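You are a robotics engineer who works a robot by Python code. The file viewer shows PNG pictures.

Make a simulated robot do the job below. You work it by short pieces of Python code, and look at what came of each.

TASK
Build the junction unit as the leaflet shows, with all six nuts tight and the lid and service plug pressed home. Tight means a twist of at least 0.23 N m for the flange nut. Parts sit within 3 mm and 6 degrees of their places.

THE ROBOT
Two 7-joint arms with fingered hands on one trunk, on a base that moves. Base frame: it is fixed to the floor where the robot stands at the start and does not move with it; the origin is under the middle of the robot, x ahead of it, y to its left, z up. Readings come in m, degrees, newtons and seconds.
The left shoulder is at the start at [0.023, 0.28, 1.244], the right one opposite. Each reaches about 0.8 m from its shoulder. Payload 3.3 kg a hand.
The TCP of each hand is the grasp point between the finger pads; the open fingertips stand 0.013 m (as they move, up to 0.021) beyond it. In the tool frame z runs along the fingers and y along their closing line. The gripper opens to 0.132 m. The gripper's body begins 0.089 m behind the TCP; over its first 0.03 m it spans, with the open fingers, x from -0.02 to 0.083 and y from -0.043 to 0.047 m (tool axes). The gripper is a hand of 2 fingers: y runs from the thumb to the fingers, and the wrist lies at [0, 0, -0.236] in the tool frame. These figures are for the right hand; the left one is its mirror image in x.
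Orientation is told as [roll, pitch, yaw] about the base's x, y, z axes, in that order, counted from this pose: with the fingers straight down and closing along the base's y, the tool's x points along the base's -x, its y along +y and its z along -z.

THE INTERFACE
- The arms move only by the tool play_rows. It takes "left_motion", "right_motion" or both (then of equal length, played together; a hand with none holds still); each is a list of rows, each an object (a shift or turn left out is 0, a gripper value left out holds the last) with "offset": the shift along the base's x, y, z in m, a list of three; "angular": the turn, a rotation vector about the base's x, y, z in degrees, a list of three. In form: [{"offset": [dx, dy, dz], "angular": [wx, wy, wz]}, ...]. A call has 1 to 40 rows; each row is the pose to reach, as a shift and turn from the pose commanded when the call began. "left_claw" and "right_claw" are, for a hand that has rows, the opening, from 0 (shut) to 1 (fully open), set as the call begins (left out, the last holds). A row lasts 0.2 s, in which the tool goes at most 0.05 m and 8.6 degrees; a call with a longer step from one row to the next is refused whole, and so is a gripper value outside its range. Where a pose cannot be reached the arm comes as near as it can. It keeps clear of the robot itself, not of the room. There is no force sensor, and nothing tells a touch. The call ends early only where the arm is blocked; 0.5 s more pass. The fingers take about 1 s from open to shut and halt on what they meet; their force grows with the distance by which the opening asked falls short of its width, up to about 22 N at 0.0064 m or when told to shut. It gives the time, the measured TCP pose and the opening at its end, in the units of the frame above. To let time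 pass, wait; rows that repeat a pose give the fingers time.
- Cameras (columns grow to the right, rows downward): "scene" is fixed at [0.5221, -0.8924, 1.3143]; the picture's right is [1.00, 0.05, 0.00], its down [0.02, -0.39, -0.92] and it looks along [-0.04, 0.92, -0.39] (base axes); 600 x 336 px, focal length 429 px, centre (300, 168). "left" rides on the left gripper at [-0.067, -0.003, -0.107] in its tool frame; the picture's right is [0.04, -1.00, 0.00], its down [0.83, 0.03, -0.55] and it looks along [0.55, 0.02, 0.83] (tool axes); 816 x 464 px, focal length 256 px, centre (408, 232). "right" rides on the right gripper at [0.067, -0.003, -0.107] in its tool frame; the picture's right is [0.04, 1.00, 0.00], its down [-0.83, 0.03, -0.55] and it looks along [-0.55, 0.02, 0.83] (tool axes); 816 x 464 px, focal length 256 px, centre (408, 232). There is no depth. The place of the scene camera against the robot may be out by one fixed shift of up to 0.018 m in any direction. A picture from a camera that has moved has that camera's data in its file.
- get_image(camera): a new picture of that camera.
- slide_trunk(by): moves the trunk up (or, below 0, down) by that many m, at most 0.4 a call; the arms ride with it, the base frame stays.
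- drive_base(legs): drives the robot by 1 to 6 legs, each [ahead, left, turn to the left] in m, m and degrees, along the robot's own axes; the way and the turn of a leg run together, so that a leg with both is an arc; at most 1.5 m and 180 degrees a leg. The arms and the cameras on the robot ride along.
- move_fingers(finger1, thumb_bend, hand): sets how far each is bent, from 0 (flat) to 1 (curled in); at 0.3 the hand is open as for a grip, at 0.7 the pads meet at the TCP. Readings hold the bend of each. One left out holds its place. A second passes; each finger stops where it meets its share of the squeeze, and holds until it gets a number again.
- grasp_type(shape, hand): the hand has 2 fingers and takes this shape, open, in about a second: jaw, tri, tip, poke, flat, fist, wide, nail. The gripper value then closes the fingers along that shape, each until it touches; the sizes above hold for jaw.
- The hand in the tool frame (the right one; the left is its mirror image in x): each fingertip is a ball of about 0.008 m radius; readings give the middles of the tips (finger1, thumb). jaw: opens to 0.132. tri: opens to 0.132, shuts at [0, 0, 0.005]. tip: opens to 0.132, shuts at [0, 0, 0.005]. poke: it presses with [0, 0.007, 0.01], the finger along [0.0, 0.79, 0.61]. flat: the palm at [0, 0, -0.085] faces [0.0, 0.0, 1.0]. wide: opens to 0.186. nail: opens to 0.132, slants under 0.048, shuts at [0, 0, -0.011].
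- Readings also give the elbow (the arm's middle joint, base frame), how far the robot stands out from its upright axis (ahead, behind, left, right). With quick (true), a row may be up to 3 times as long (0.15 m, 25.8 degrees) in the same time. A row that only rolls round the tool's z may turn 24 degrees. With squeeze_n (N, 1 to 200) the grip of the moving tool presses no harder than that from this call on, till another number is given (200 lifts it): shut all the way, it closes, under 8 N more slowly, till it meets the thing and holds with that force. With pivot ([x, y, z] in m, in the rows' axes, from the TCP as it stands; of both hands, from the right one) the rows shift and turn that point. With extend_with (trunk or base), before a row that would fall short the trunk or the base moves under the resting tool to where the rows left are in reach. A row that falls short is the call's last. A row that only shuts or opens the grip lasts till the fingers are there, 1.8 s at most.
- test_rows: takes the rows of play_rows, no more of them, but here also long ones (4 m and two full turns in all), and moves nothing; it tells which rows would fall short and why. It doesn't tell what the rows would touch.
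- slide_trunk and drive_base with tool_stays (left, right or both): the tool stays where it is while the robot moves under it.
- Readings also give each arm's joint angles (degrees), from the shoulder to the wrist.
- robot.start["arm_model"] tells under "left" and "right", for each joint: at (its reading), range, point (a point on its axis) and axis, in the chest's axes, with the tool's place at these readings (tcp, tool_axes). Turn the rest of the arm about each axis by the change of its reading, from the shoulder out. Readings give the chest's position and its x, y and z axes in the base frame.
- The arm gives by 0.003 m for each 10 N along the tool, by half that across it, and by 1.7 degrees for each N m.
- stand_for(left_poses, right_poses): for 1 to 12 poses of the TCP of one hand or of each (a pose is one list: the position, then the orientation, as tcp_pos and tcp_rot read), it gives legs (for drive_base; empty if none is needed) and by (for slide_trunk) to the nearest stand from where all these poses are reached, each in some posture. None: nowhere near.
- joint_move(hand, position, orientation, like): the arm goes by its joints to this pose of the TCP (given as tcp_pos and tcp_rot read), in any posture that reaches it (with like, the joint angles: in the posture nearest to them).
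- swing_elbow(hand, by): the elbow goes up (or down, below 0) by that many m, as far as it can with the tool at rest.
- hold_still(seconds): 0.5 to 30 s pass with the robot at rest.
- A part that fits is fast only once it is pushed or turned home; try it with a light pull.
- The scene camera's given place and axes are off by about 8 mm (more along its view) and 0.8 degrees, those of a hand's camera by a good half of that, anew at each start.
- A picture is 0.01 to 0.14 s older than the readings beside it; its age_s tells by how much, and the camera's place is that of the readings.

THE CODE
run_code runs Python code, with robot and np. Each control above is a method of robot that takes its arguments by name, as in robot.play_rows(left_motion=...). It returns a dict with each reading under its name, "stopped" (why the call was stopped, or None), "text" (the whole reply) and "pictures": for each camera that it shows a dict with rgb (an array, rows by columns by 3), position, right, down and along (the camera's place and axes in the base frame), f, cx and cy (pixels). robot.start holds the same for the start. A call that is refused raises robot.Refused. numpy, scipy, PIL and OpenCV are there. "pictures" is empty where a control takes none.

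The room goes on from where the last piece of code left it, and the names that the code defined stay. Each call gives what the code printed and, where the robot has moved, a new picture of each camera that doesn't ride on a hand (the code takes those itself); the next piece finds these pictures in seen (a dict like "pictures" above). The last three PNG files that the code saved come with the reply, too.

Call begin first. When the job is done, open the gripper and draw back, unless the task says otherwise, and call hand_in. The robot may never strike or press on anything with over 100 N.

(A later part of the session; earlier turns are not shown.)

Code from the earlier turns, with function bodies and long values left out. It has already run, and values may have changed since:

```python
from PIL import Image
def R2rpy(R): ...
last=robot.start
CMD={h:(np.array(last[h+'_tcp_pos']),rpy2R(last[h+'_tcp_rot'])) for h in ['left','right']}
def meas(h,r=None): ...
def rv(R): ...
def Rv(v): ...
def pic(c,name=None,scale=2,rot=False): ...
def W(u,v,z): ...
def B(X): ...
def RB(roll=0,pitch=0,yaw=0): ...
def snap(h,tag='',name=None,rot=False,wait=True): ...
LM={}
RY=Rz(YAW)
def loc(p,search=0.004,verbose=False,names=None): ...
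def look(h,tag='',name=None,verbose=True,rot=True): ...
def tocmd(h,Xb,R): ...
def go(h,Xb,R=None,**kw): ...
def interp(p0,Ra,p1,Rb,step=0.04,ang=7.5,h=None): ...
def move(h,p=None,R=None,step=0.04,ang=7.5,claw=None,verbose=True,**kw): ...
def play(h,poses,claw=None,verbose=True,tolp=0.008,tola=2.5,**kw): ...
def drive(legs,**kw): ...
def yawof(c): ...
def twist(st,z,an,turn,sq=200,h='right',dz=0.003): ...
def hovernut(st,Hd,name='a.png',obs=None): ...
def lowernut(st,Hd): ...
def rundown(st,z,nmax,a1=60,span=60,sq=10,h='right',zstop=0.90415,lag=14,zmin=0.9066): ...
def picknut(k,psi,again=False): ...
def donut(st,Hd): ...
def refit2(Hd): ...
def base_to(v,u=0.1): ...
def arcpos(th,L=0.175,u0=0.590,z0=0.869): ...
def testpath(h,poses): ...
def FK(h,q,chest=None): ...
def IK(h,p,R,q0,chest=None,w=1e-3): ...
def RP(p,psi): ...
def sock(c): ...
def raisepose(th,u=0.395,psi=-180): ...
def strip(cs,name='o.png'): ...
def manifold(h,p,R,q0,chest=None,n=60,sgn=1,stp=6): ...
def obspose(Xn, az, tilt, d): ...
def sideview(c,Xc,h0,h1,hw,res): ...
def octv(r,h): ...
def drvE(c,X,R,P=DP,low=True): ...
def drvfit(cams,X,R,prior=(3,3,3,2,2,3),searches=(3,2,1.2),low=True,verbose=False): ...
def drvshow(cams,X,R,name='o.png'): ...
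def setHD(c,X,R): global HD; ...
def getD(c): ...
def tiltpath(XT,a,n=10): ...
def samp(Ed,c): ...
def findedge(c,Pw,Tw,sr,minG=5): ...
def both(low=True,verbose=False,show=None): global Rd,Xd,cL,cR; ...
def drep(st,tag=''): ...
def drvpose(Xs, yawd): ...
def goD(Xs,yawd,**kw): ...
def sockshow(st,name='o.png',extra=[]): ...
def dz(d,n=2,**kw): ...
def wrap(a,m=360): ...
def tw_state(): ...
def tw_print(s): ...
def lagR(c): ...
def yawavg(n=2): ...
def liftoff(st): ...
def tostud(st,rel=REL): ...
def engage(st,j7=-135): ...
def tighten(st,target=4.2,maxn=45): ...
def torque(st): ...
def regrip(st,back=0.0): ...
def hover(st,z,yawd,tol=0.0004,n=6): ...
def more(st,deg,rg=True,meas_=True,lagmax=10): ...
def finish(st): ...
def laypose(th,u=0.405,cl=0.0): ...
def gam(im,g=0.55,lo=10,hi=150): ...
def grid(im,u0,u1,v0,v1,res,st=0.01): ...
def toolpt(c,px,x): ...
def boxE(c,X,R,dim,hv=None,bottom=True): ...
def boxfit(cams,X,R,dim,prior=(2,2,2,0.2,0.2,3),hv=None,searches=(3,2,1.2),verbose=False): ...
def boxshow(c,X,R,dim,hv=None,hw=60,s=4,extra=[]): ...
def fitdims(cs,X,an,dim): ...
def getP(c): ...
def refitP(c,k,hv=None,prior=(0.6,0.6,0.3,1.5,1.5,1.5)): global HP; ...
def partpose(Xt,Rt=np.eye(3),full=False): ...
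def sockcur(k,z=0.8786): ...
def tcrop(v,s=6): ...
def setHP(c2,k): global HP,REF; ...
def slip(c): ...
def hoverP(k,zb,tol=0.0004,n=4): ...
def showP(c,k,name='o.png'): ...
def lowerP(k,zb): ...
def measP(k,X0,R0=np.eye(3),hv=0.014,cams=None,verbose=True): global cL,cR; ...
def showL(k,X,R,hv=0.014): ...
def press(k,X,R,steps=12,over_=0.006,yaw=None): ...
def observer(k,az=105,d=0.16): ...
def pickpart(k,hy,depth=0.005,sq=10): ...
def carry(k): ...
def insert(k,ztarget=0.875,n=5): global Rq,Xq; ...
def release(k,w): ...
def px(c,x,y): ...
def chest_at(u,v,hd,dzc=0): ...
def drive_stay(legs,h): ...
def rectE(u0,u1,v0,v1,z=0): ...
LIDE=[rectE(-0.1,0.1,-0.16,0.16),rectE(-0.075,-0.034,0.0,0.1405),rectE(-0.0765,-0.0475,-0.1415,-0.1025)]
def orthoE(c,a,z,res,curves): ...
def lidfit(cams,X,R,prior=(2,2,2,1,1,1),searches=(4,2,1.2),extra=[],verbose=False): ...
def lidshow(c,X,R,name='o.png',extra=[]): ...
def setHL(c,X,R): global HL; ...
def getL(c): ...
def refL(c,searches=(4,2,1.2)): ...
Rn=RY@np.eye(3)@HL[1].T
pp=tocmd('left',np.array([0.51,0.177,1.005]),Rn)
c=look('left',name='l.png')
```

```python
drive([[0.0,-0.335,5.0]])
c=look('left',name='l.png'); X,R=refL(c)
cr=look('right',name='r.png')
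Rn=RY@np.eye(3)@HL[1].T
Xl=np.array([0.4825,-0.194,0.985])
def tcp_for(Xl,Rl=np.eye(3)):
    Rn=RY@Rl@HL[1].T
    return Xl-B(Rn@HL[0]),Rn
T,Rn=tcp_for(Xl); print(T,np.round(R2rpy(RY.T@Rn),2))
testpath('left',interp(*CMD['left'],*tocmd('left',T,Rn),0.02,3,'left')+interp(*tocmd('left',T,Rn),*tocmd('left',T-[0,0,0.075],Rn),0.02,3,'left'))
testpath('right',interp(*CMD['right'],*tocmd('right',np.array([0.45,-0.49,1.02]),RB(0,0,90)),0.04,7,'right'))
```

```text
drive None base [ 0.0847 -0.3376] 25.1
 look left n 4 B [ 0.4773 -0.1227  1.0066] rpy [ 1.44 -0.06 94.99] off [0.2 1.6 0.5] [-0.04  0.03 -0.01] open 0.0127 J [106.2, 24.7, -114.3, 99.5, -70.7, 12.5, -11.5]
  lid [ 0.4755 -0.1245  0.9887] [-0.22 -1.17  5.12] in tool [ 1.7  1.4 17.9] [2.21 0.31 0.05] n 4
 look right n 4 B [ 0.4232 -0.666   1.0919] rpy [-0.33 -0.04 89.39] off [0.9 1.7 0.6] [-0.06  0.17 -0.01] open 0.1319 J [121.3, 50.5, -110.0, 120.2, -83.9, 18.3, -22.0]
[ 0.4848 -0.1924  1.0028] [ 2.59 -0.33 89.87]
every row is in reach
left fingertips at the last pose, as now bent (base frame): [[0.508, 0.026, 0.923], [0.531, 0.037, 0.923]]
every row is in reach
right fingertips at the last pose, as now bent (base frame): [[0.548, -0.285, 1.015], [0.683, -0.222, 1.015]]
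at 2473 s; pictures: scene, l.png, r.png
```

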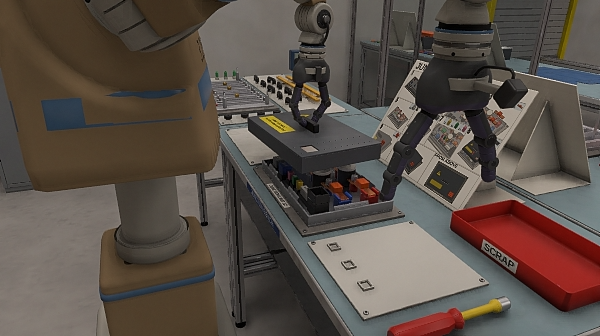

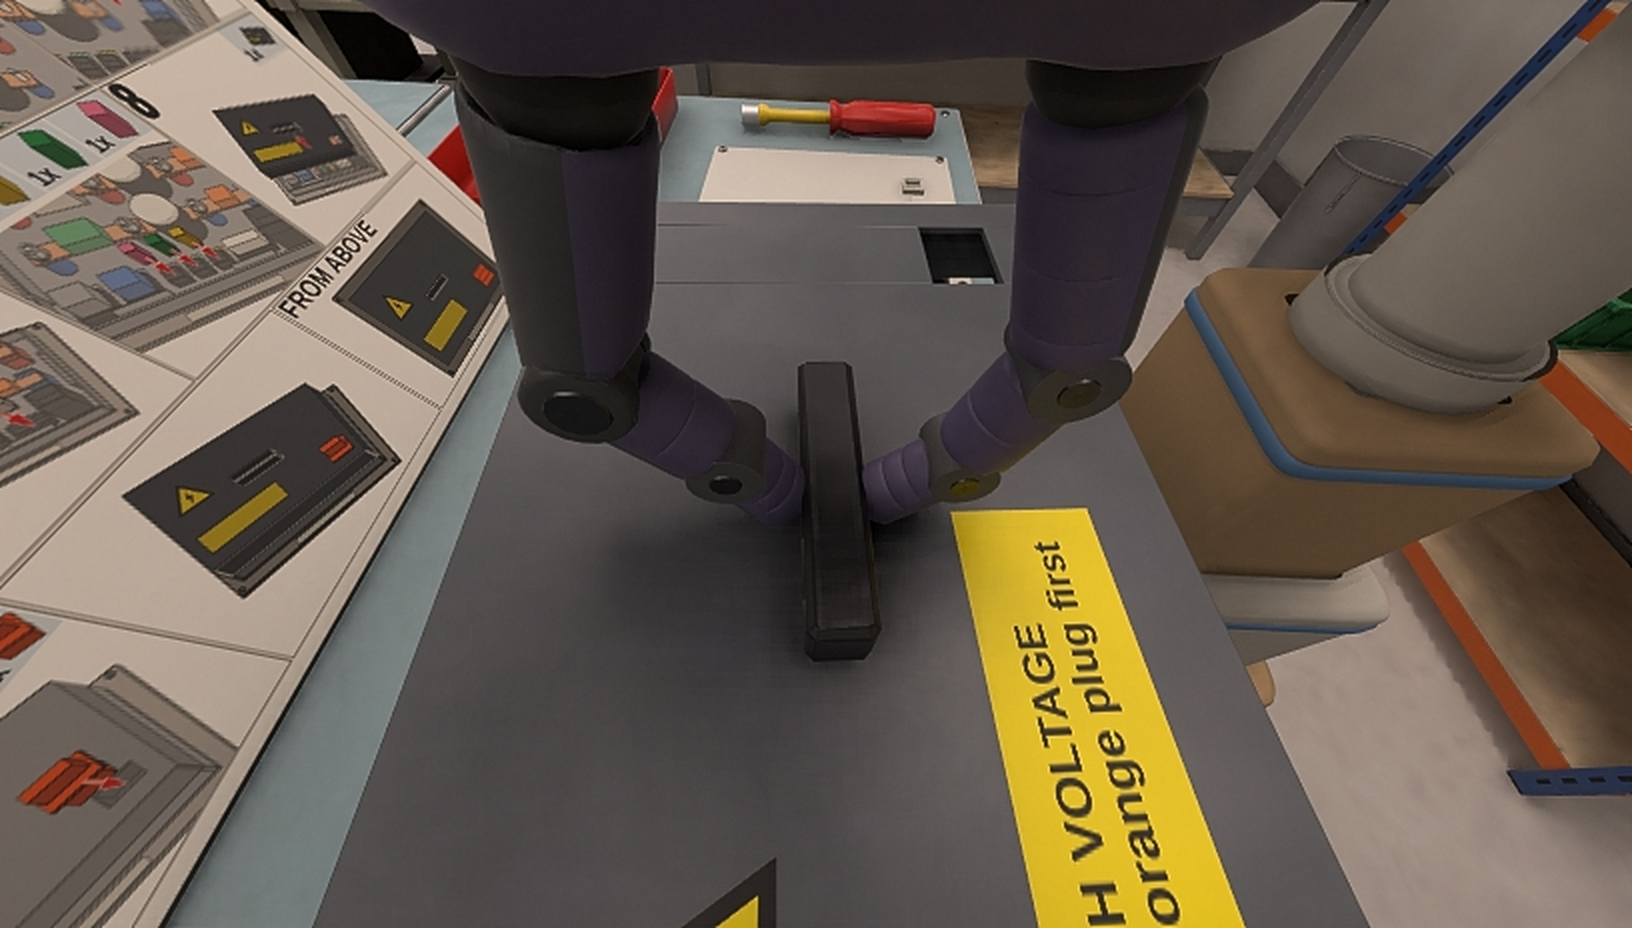

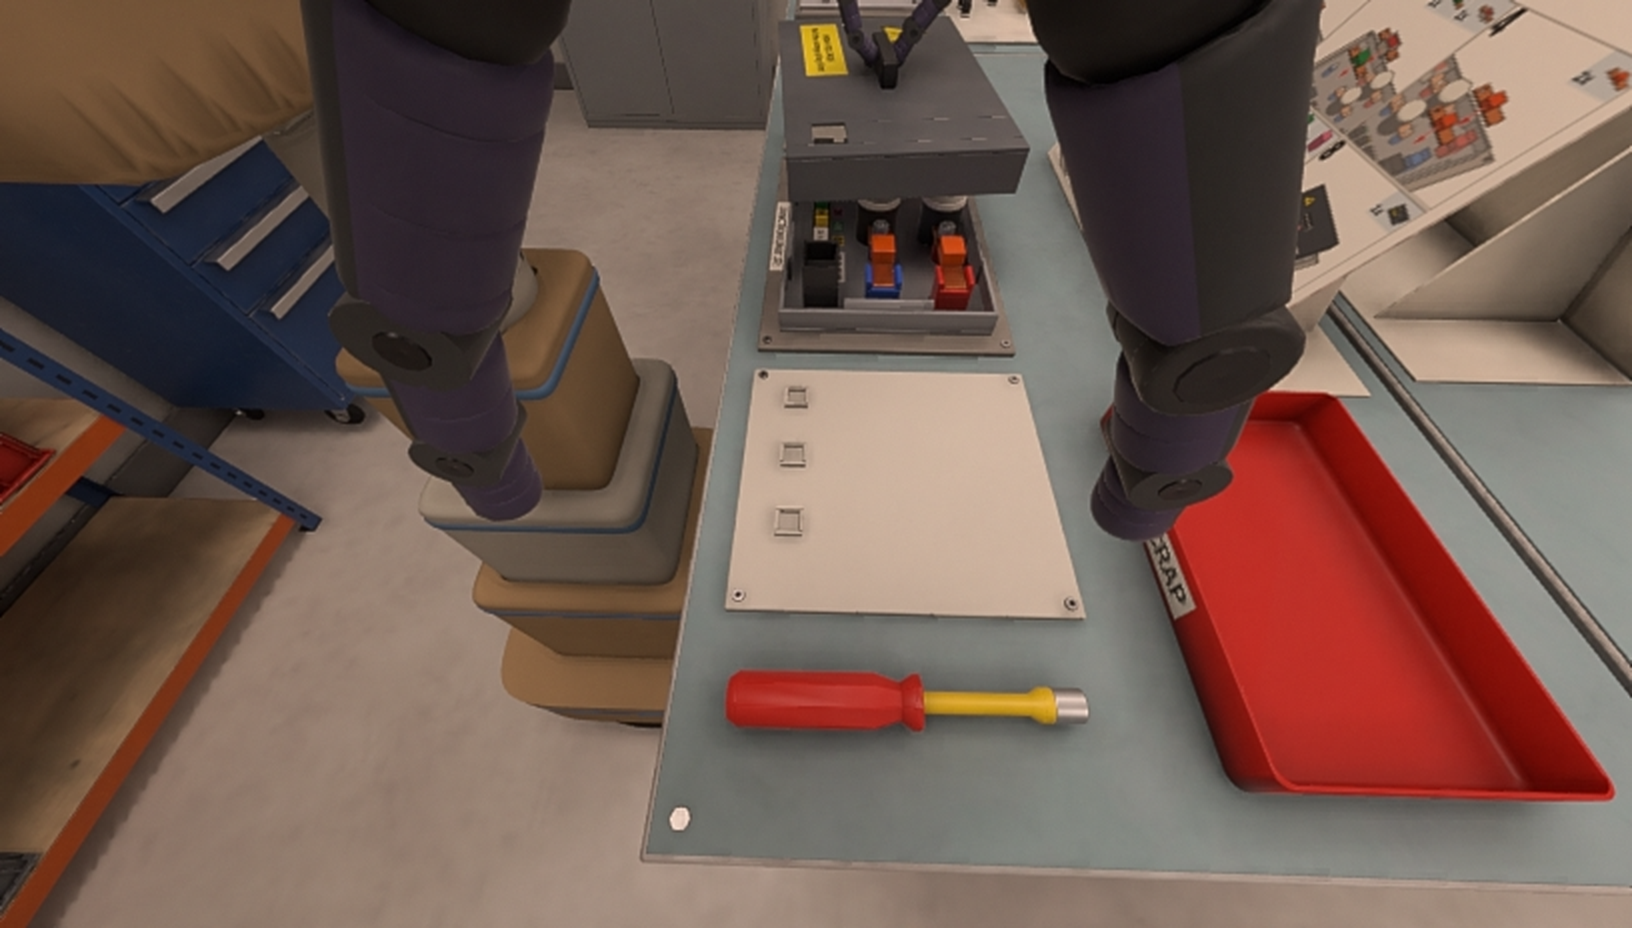

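```python
T,Rn=tcp_for(np.array([0.4825,-0.194,0.975]))
go('left',T,Rn,step=0.025,ang=3)
go('right',np.array([0.47,-0.50,1.0]),RB(0,0,90))
c=look('left',name='l.png'); X,R=refL(c)
cr=look('right',name='r.png')
lidshow(cr,X,R,'o.png',extra=[(rectE(0.3825,0.5825,-0.354,-0.034,0.883),(255,0,0))])
```

```text
look left n 3 B [ 0.4846 -0.1896  0.9937] rpy [ 2.7  -0.57 89.98] off [0.  4.4 1.3] [0.2  0.14 0.1 ] open 0.0128 J [102.7, 11.3, -113.4, 88.6, -70.5, 14.9, -13.3]
  lid [ 0.4824 -0.1911  0.9758] [0.33 0.21 0.15] in tool [ 1.7  1.4 17.9] [2.1  0.22 0.01] n 3
 look right n 6 B [ 0.467 -0.502  0.999] rpy [-0.19 -0.04 89.9 ] off [-2.1 -0.4 -0.4] [-0.02 -0.02 -0.1 ] open 0.1319 J [107.1, 16.4, -116.6, 101.8, -65.5, 10.9, -5.6]
at 2477 s; pictures: scene, l.png, r.png, o.png
```

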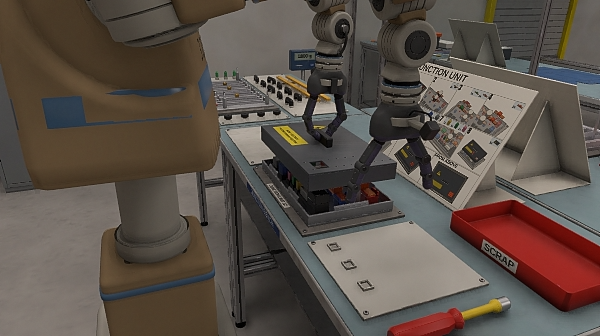

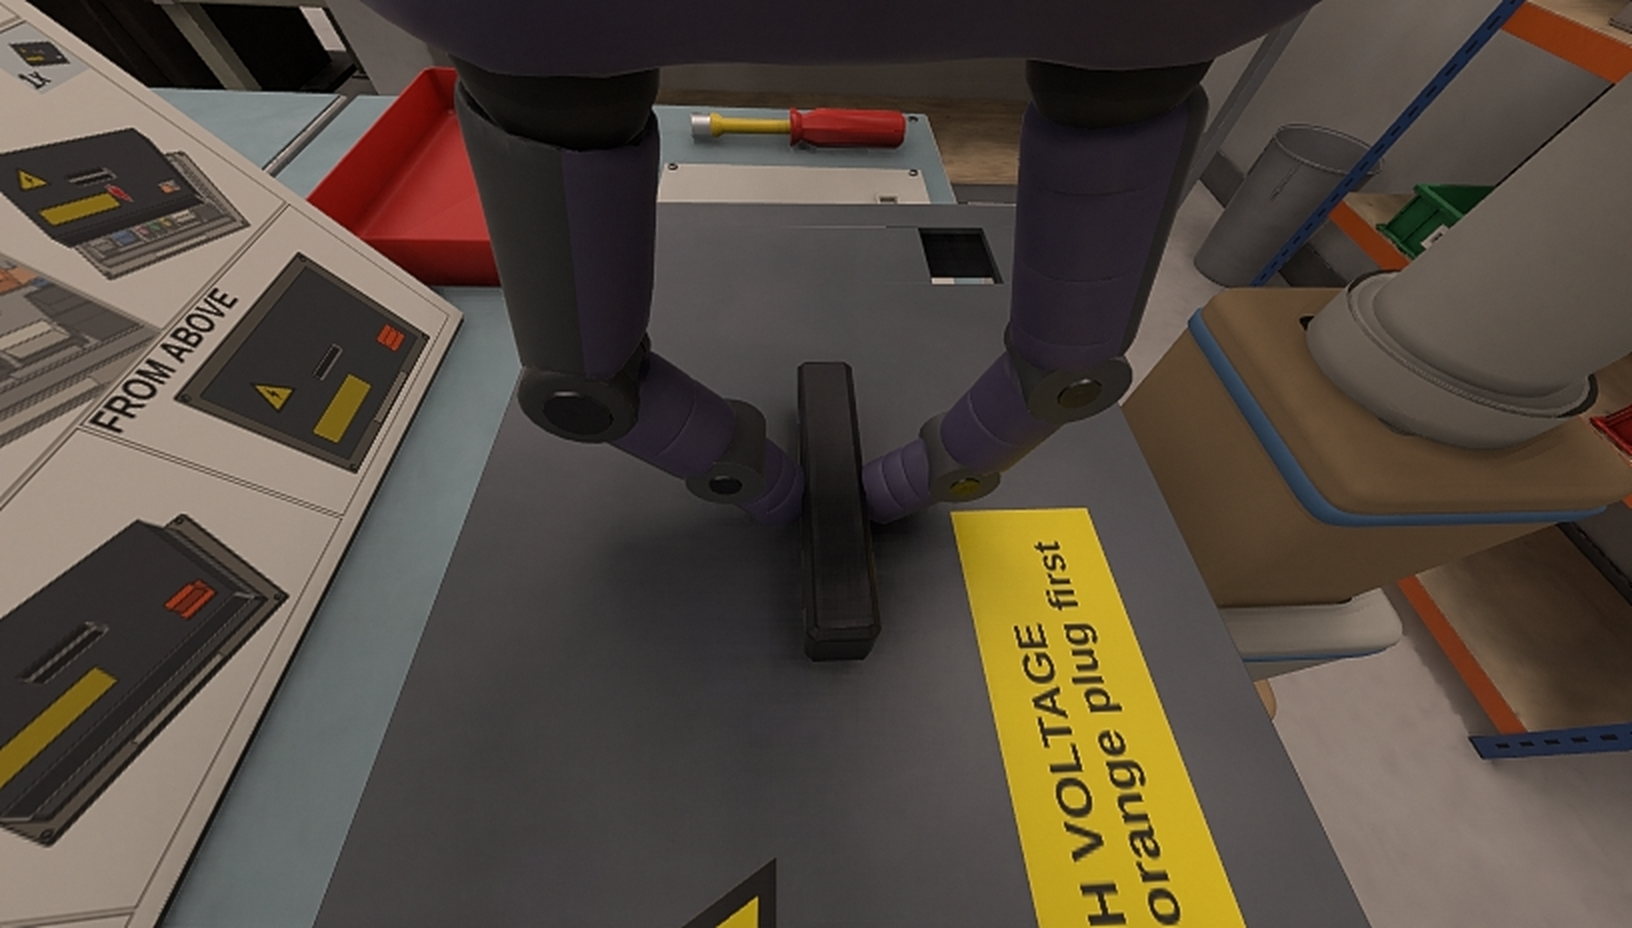

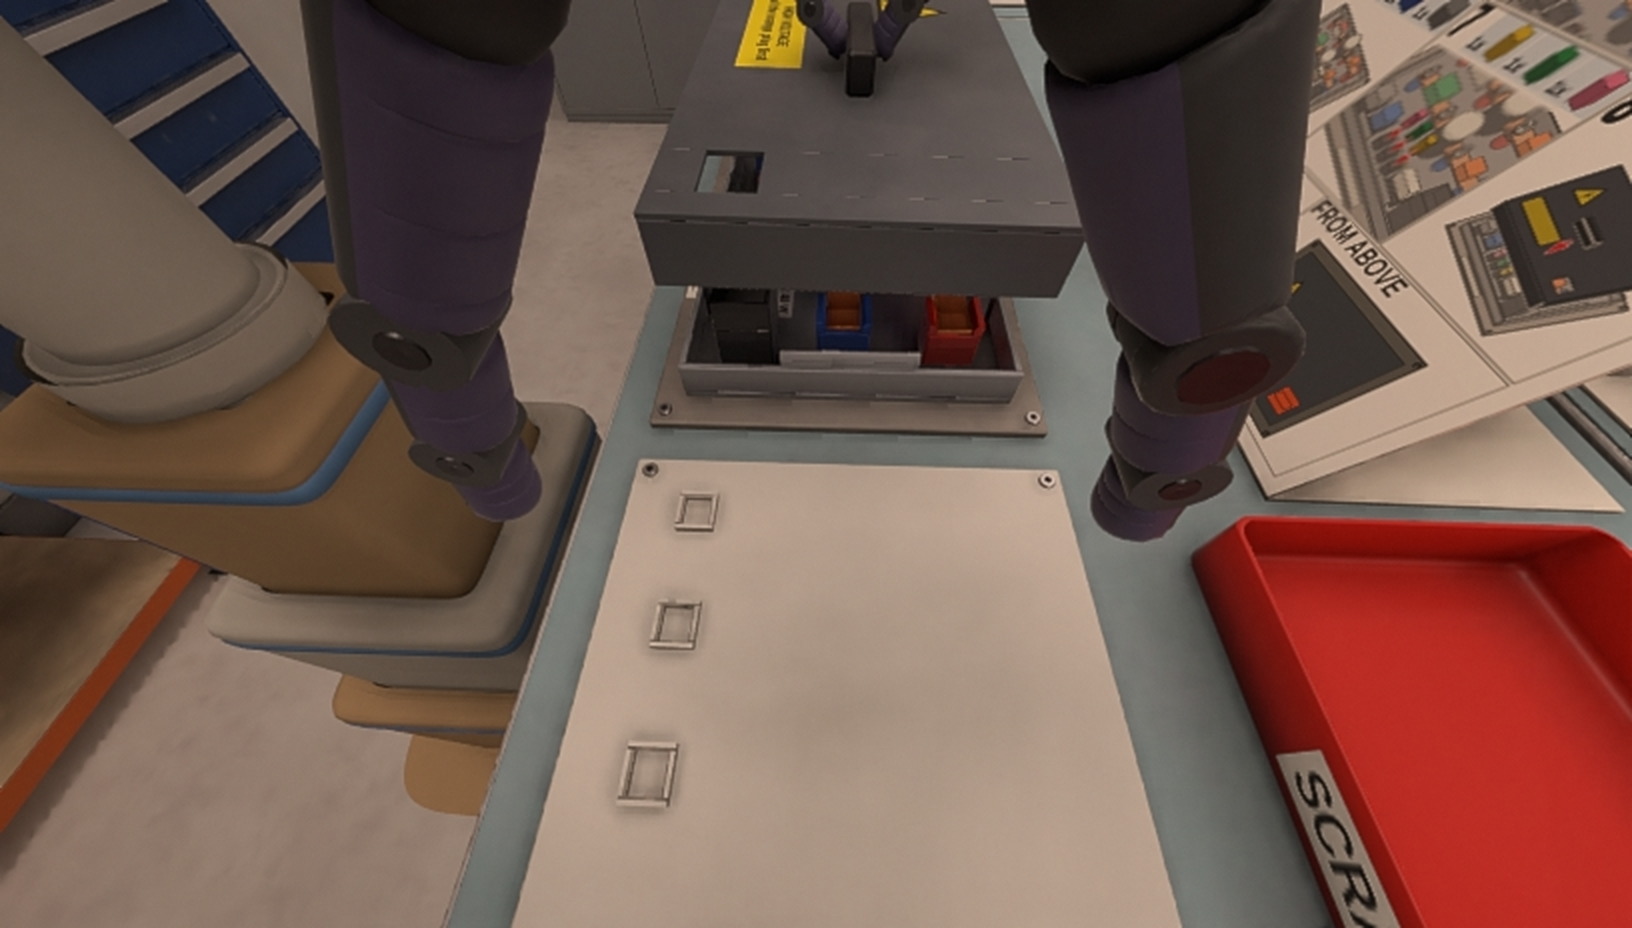

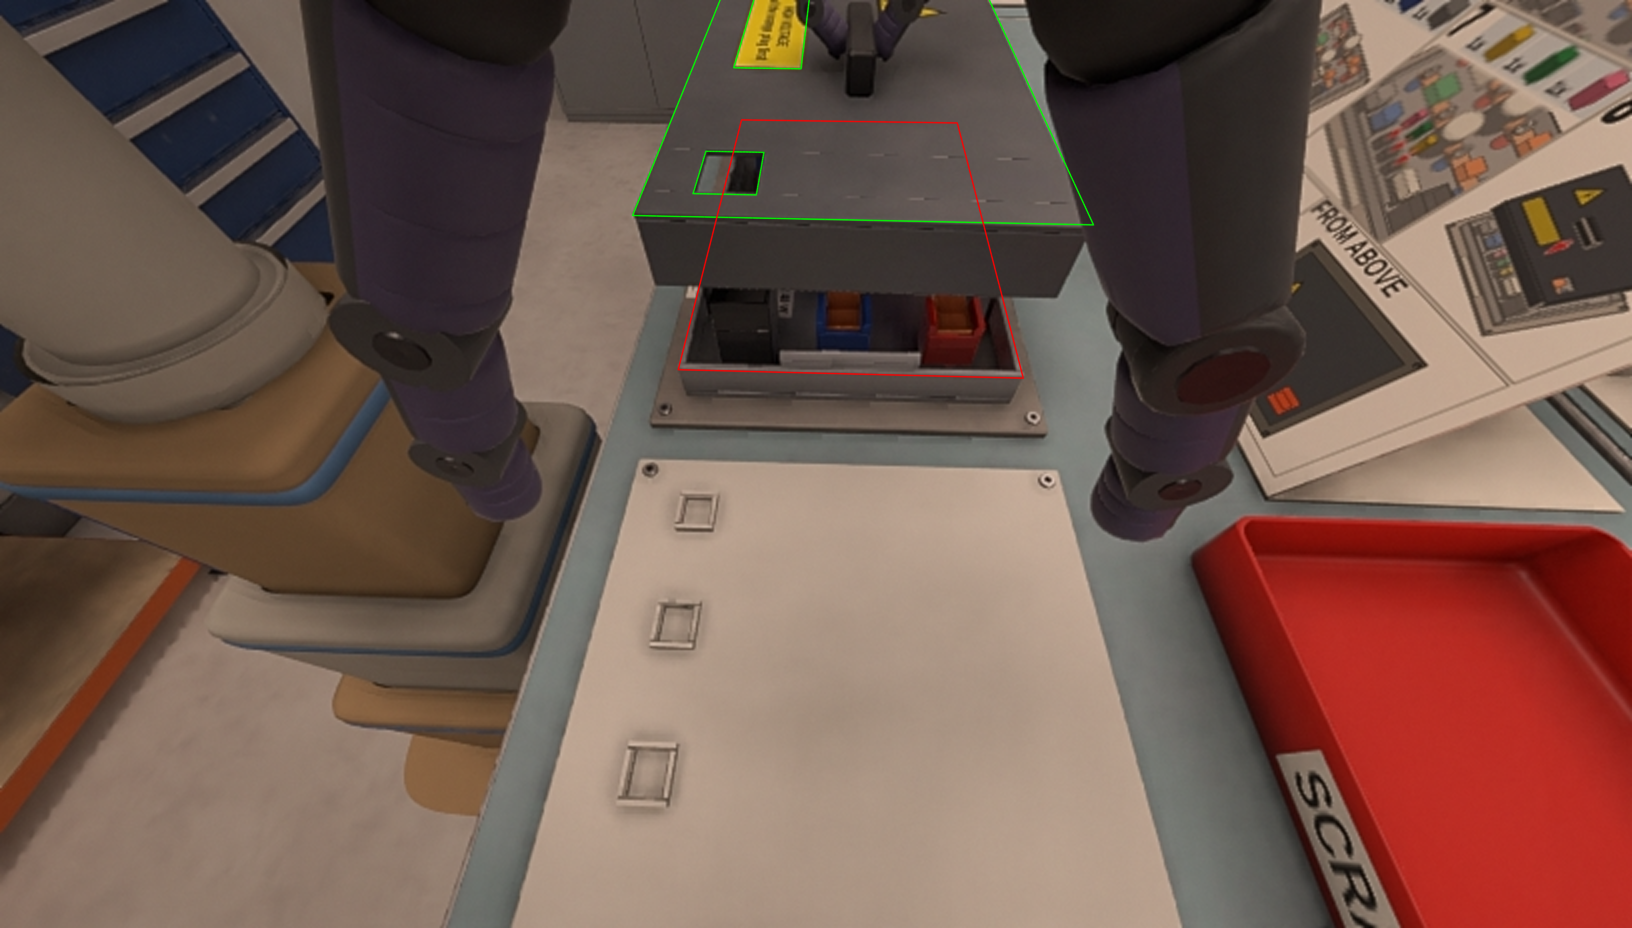

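```python
def both(name='o.png'):
    global c,cr,X,R
    c=look('left',verbose=False); X1,R1=refL(c)
    q=snap('right',wait=False); cr=loc(q)
    X2,R2=lidfit([cr],X1,R1,prior=(2,2,0.5,0.3,0.3,0.5),searches=(3,2,1.2))
    X,R=lidfit([c,cr],X1,R1,prior=(2,2,2,1,1,1),searches=(3,2,1.2))
    print('  right only',X2,np.round(rv(R2),2),'n',cr['n'],'| both',X,np.round(rv(R),2),'cmd',B(CMD['left'][0]),'meas',B(meas('left')[0]),'open',last['left_opening'])
    lidshow(cr,X,R,name,extra=[(rectE(0.3825,0.5825,-0.354,-0.034,0.883),(255,0,0))])
    return X,R
both()
def lidto(Xg,gain=1.0,step=0.012):
    d=np.array(Xg)-X; d[:2]*=gain; p,Rc=CMD['left']; w=Rv(-rv(R)*gain); w=RY@w@RY.T
    lever=W(*X)-c['true'][0]
    return move('left',p+W(*d)-(w@lever-lever),w@Rc,step=step,ang=2,verbose=False)
lidto([0.4825,-0.194,0.945]); both()
```

```text
lid [ 0.4824 -0.191   0.9759] [0.36 0.23 0.16] in tool [ 1.6  1.3 17.9] [2.08 0.2  0.  ] n 3
  right only [ 0.4828 -0.1907  0.9755] [0.38 0.78 0.09] n 6 | both [ 0.4828 -0.191   0.9758] [0.4  0.66 0.07] cmd [ 0.4846 -0.194   0.9924] meas [ 0.4853 -0.1904  0.9937] open 0.0128
  lid [ 0.4818 -0.1949  0.9445] [ 0.02 -0.44  0.2 ] in tool [ 1.6  1.3 17.9] [2.01 0.22 0.  ] n 3
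  right only [ 0.4826 -0.1948  0.944 ] [-0.01  0.11  0.08] n 6 | both [ 0.4825 -0.1949  0.9443] [0.04 0.08 0.11] cmd [ 0.484  -0.1969  0.9616] meas [ 0.4838 -0.1941  0.9623] open 0.0128
at 2479 s; pictures: scene, o.png
```

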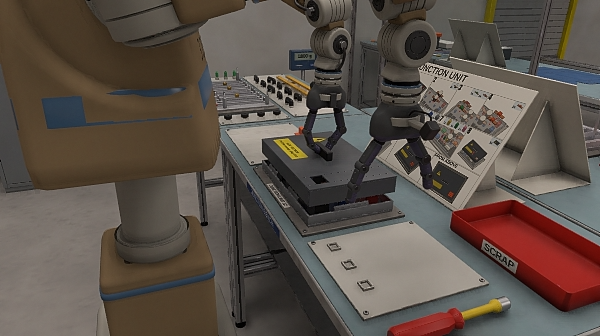

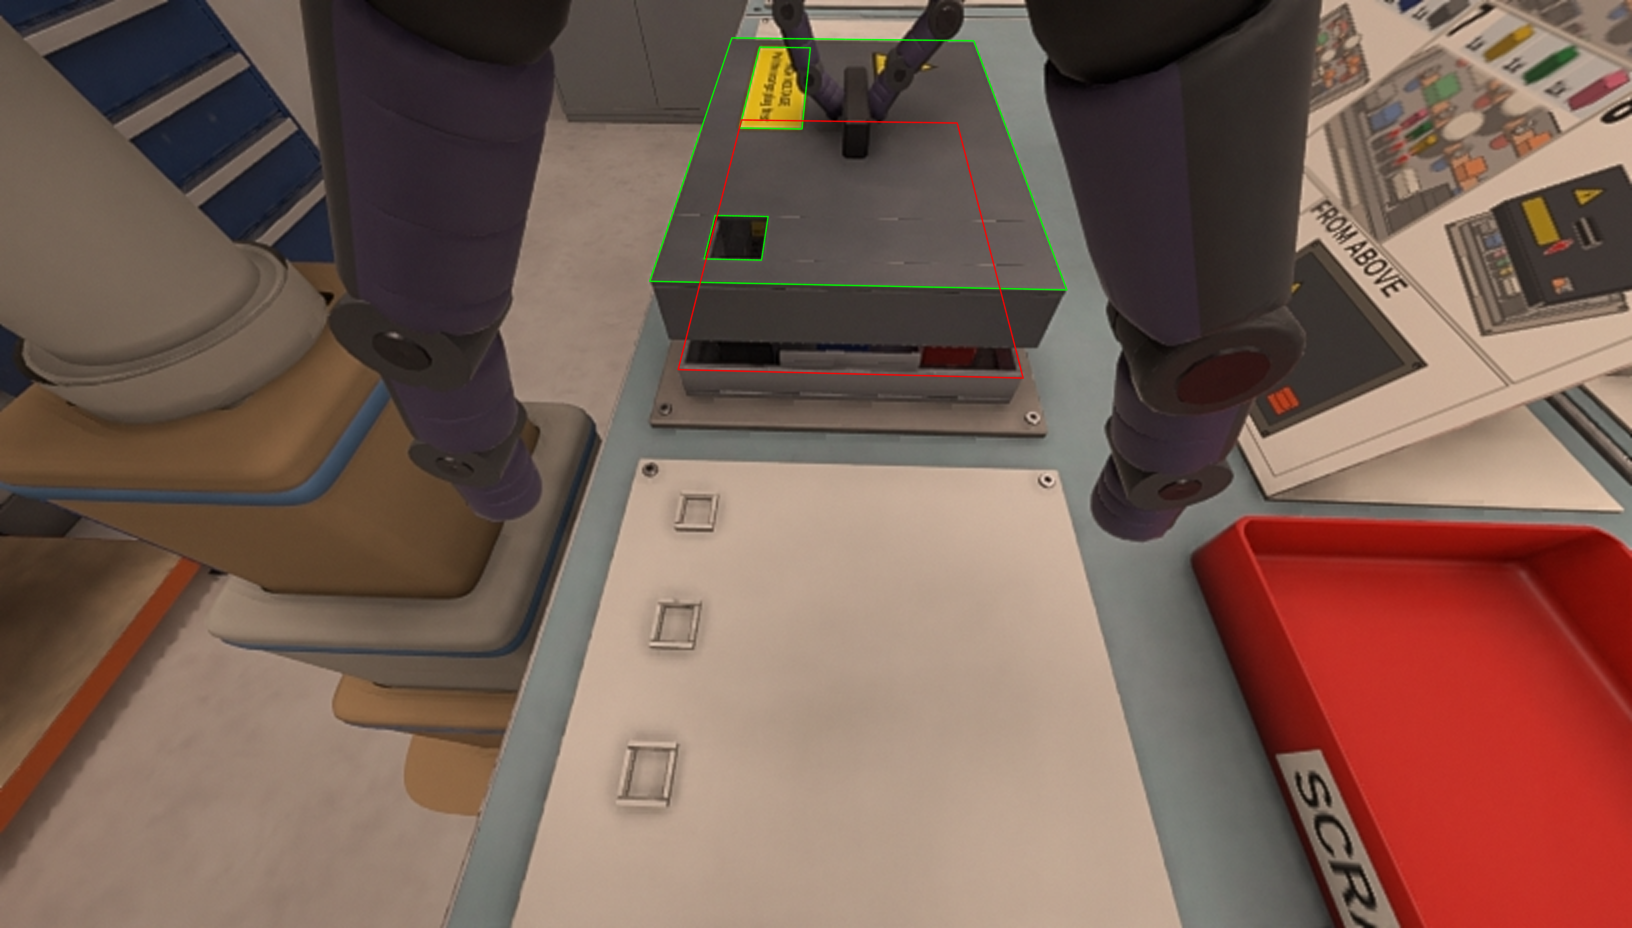

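```python
lidto([0.4825,-0.194,0.931],gain=0.7,step=0.006); both()
if np.abs(X[:2]-[0.4825,-0.194]).max()<0.0012:
    lidto([0.4825,-0.194,0.924],gain=0.6,step=0.003); both()
im=cr['rgb'][::-1,::-1][110:230,300:560]
Image.fromarray(im).resize((1560,720),Image.BICUBIC).save('z.png')
```

```text
lid [ 0.4825 -0.1947  0.9315] [ 0.03 -0.5   0.12] in tool [ 1.6  1.4 17.9] [2.07 0.16 0.  ] n 2
  right only [ 0.4829 -0.1948  0.9312] [0.02 0.06 0.09] n 5 | both [ 0.4828 -0.1947  0.9314] [ 0.07 -0.14  0.05] cmd [ 0.484  -0.1962  0.9483] meas [ 0.485  -0.1933  0.9496] open 0.0128
  lid [ 0.4824 -0.194   0.9241] [ 0.02 -0.08  0.08] in tool [ 1.6  1.4 17.9] [1.67 0.14 0.05] n 2
  right only [ 0.4831 -0.1942  0.9239] [-0.02  0.5   0.04] n 6 | both [ 0.4829 -0.194   0.924 ] [0.05 0.32 0.03] cmd [ 0.4839 -0.1958  0.9409] meas [ 0.4839 -0.192   0.9426] open 0.0125
at 2483 s; pictures: scene, o.png, z.png
```

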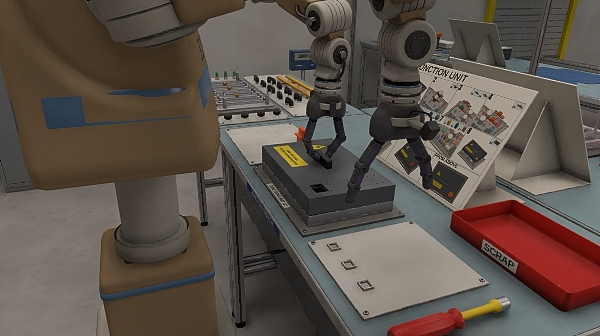

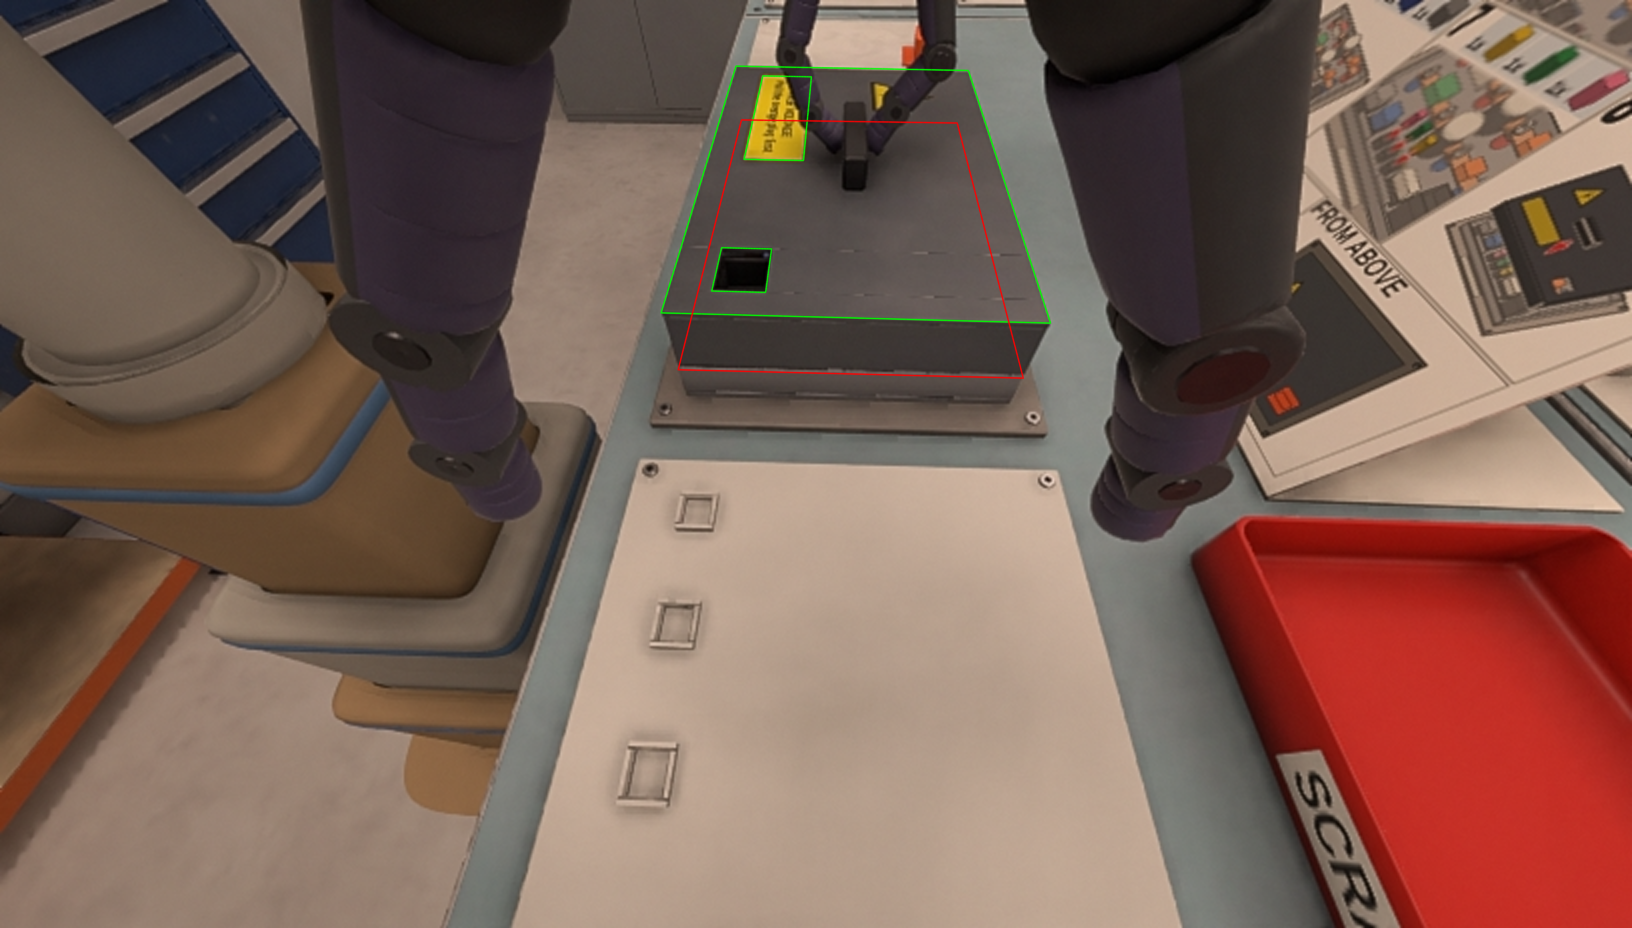

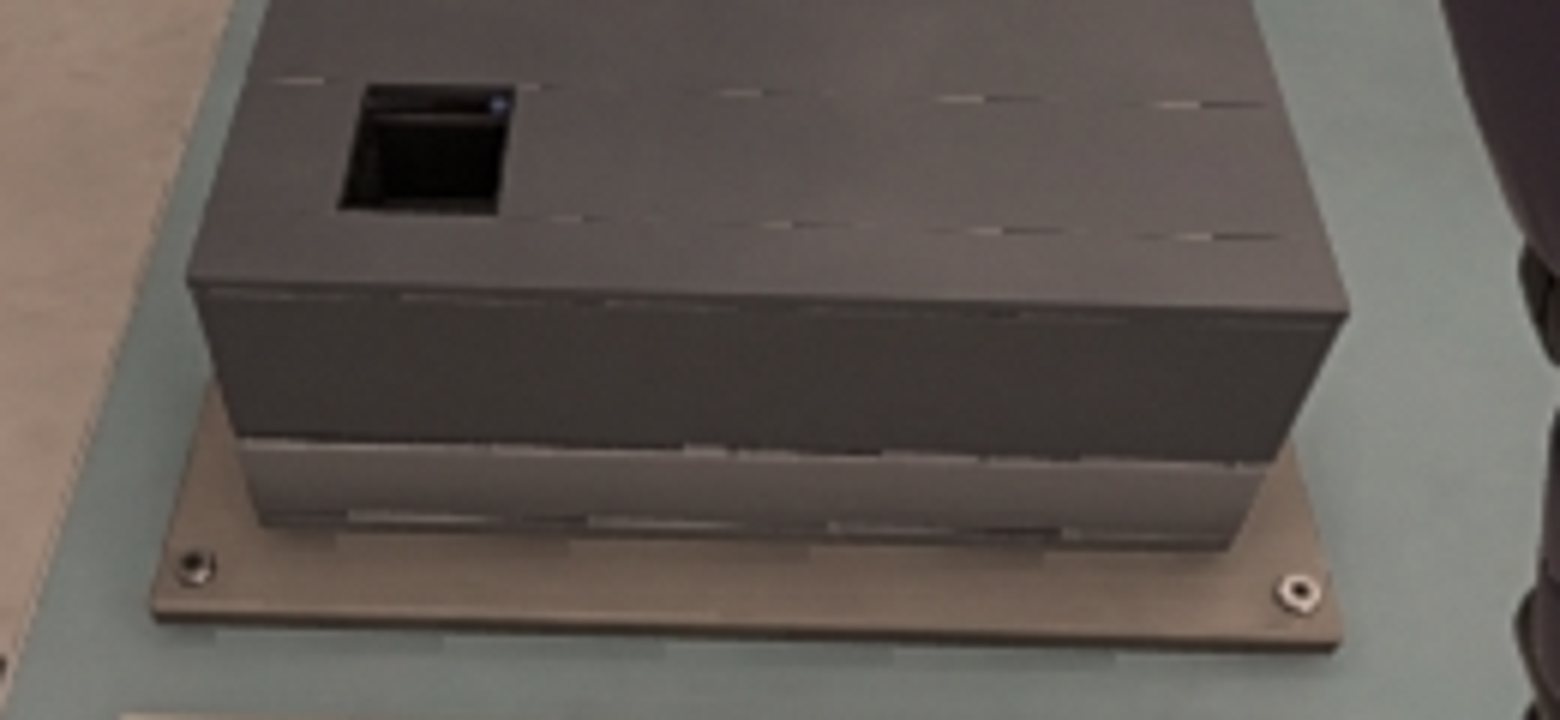

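```python
def dzL(d,n=1):
    p,Rc=CMD['left']; return play('left',[(p+[0,0,d*(i+1)/n],Rc) for i in range(n)],verbose=False,tolp=0.02)
ims=[]
for i in range(3):
    dzL(-0.0015); both(); ims.append(cr['rgb'][::-1,::-1][150:215,320:540])
Image.fromarray(np.vstack(ims)).resize((1320,1170),Image.BICUBIC).save('z.png')
```

```text
lid [ 0.4821 -0.1945  0.9236] [ 0.04 -0.35  0.14] in tool [ 1.5  1.3 17.8] [1.92 0.16 0.05] n 2
  right only [ 0.4828 -0.1946  0.9233] [-0.01  0.13  0.05] n 5 | both [ 0.4826 -0.1946  0.9235] [0.05 0.05 0.07] cmd [ 0.4839 -0.1958  0.9394] meas [ 0.4838 -0.1932  0.9425] open 0.0125
  lid [ 0.482  -0.1947  0.9232] [ 0.06 -0.57  0.15] in tool [ 1.5  1.5 17.5] [2.11 0.11 0.04] n 2
  right only [ 0.4827 -0.1947  0.9231] [-0.01 -0.06  0.04] n 6 | both [ 0.4825 -0.1946  0.9232] [ 0.05 -0.18  0.07] cmd [ 0.4839 -0.1958  0.9379] meas [ 0.4838 -0.1932  0.942 ] open 0.0128
  lid [ 0.482  -0.1947  0.9231] [ 0.07 -0.69  0.13] in tool [ 1.6  1.6 17.2] [2.2  0.09 0.03] n 2
  right only [ 0.4826 -0.1947  0.9231] [ 0.   -0.06  0.05] n 5 | both [ 0.4825 -0.1945  0.9231] [ 0.05 -0.25  0.05] cmd [ 0.4839 -0.1958  0.9364] meas [ 0.4842 -0.1927  0.9404] open 0.0129
at 2486 s; pictures: scene, o.png, z.png
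```

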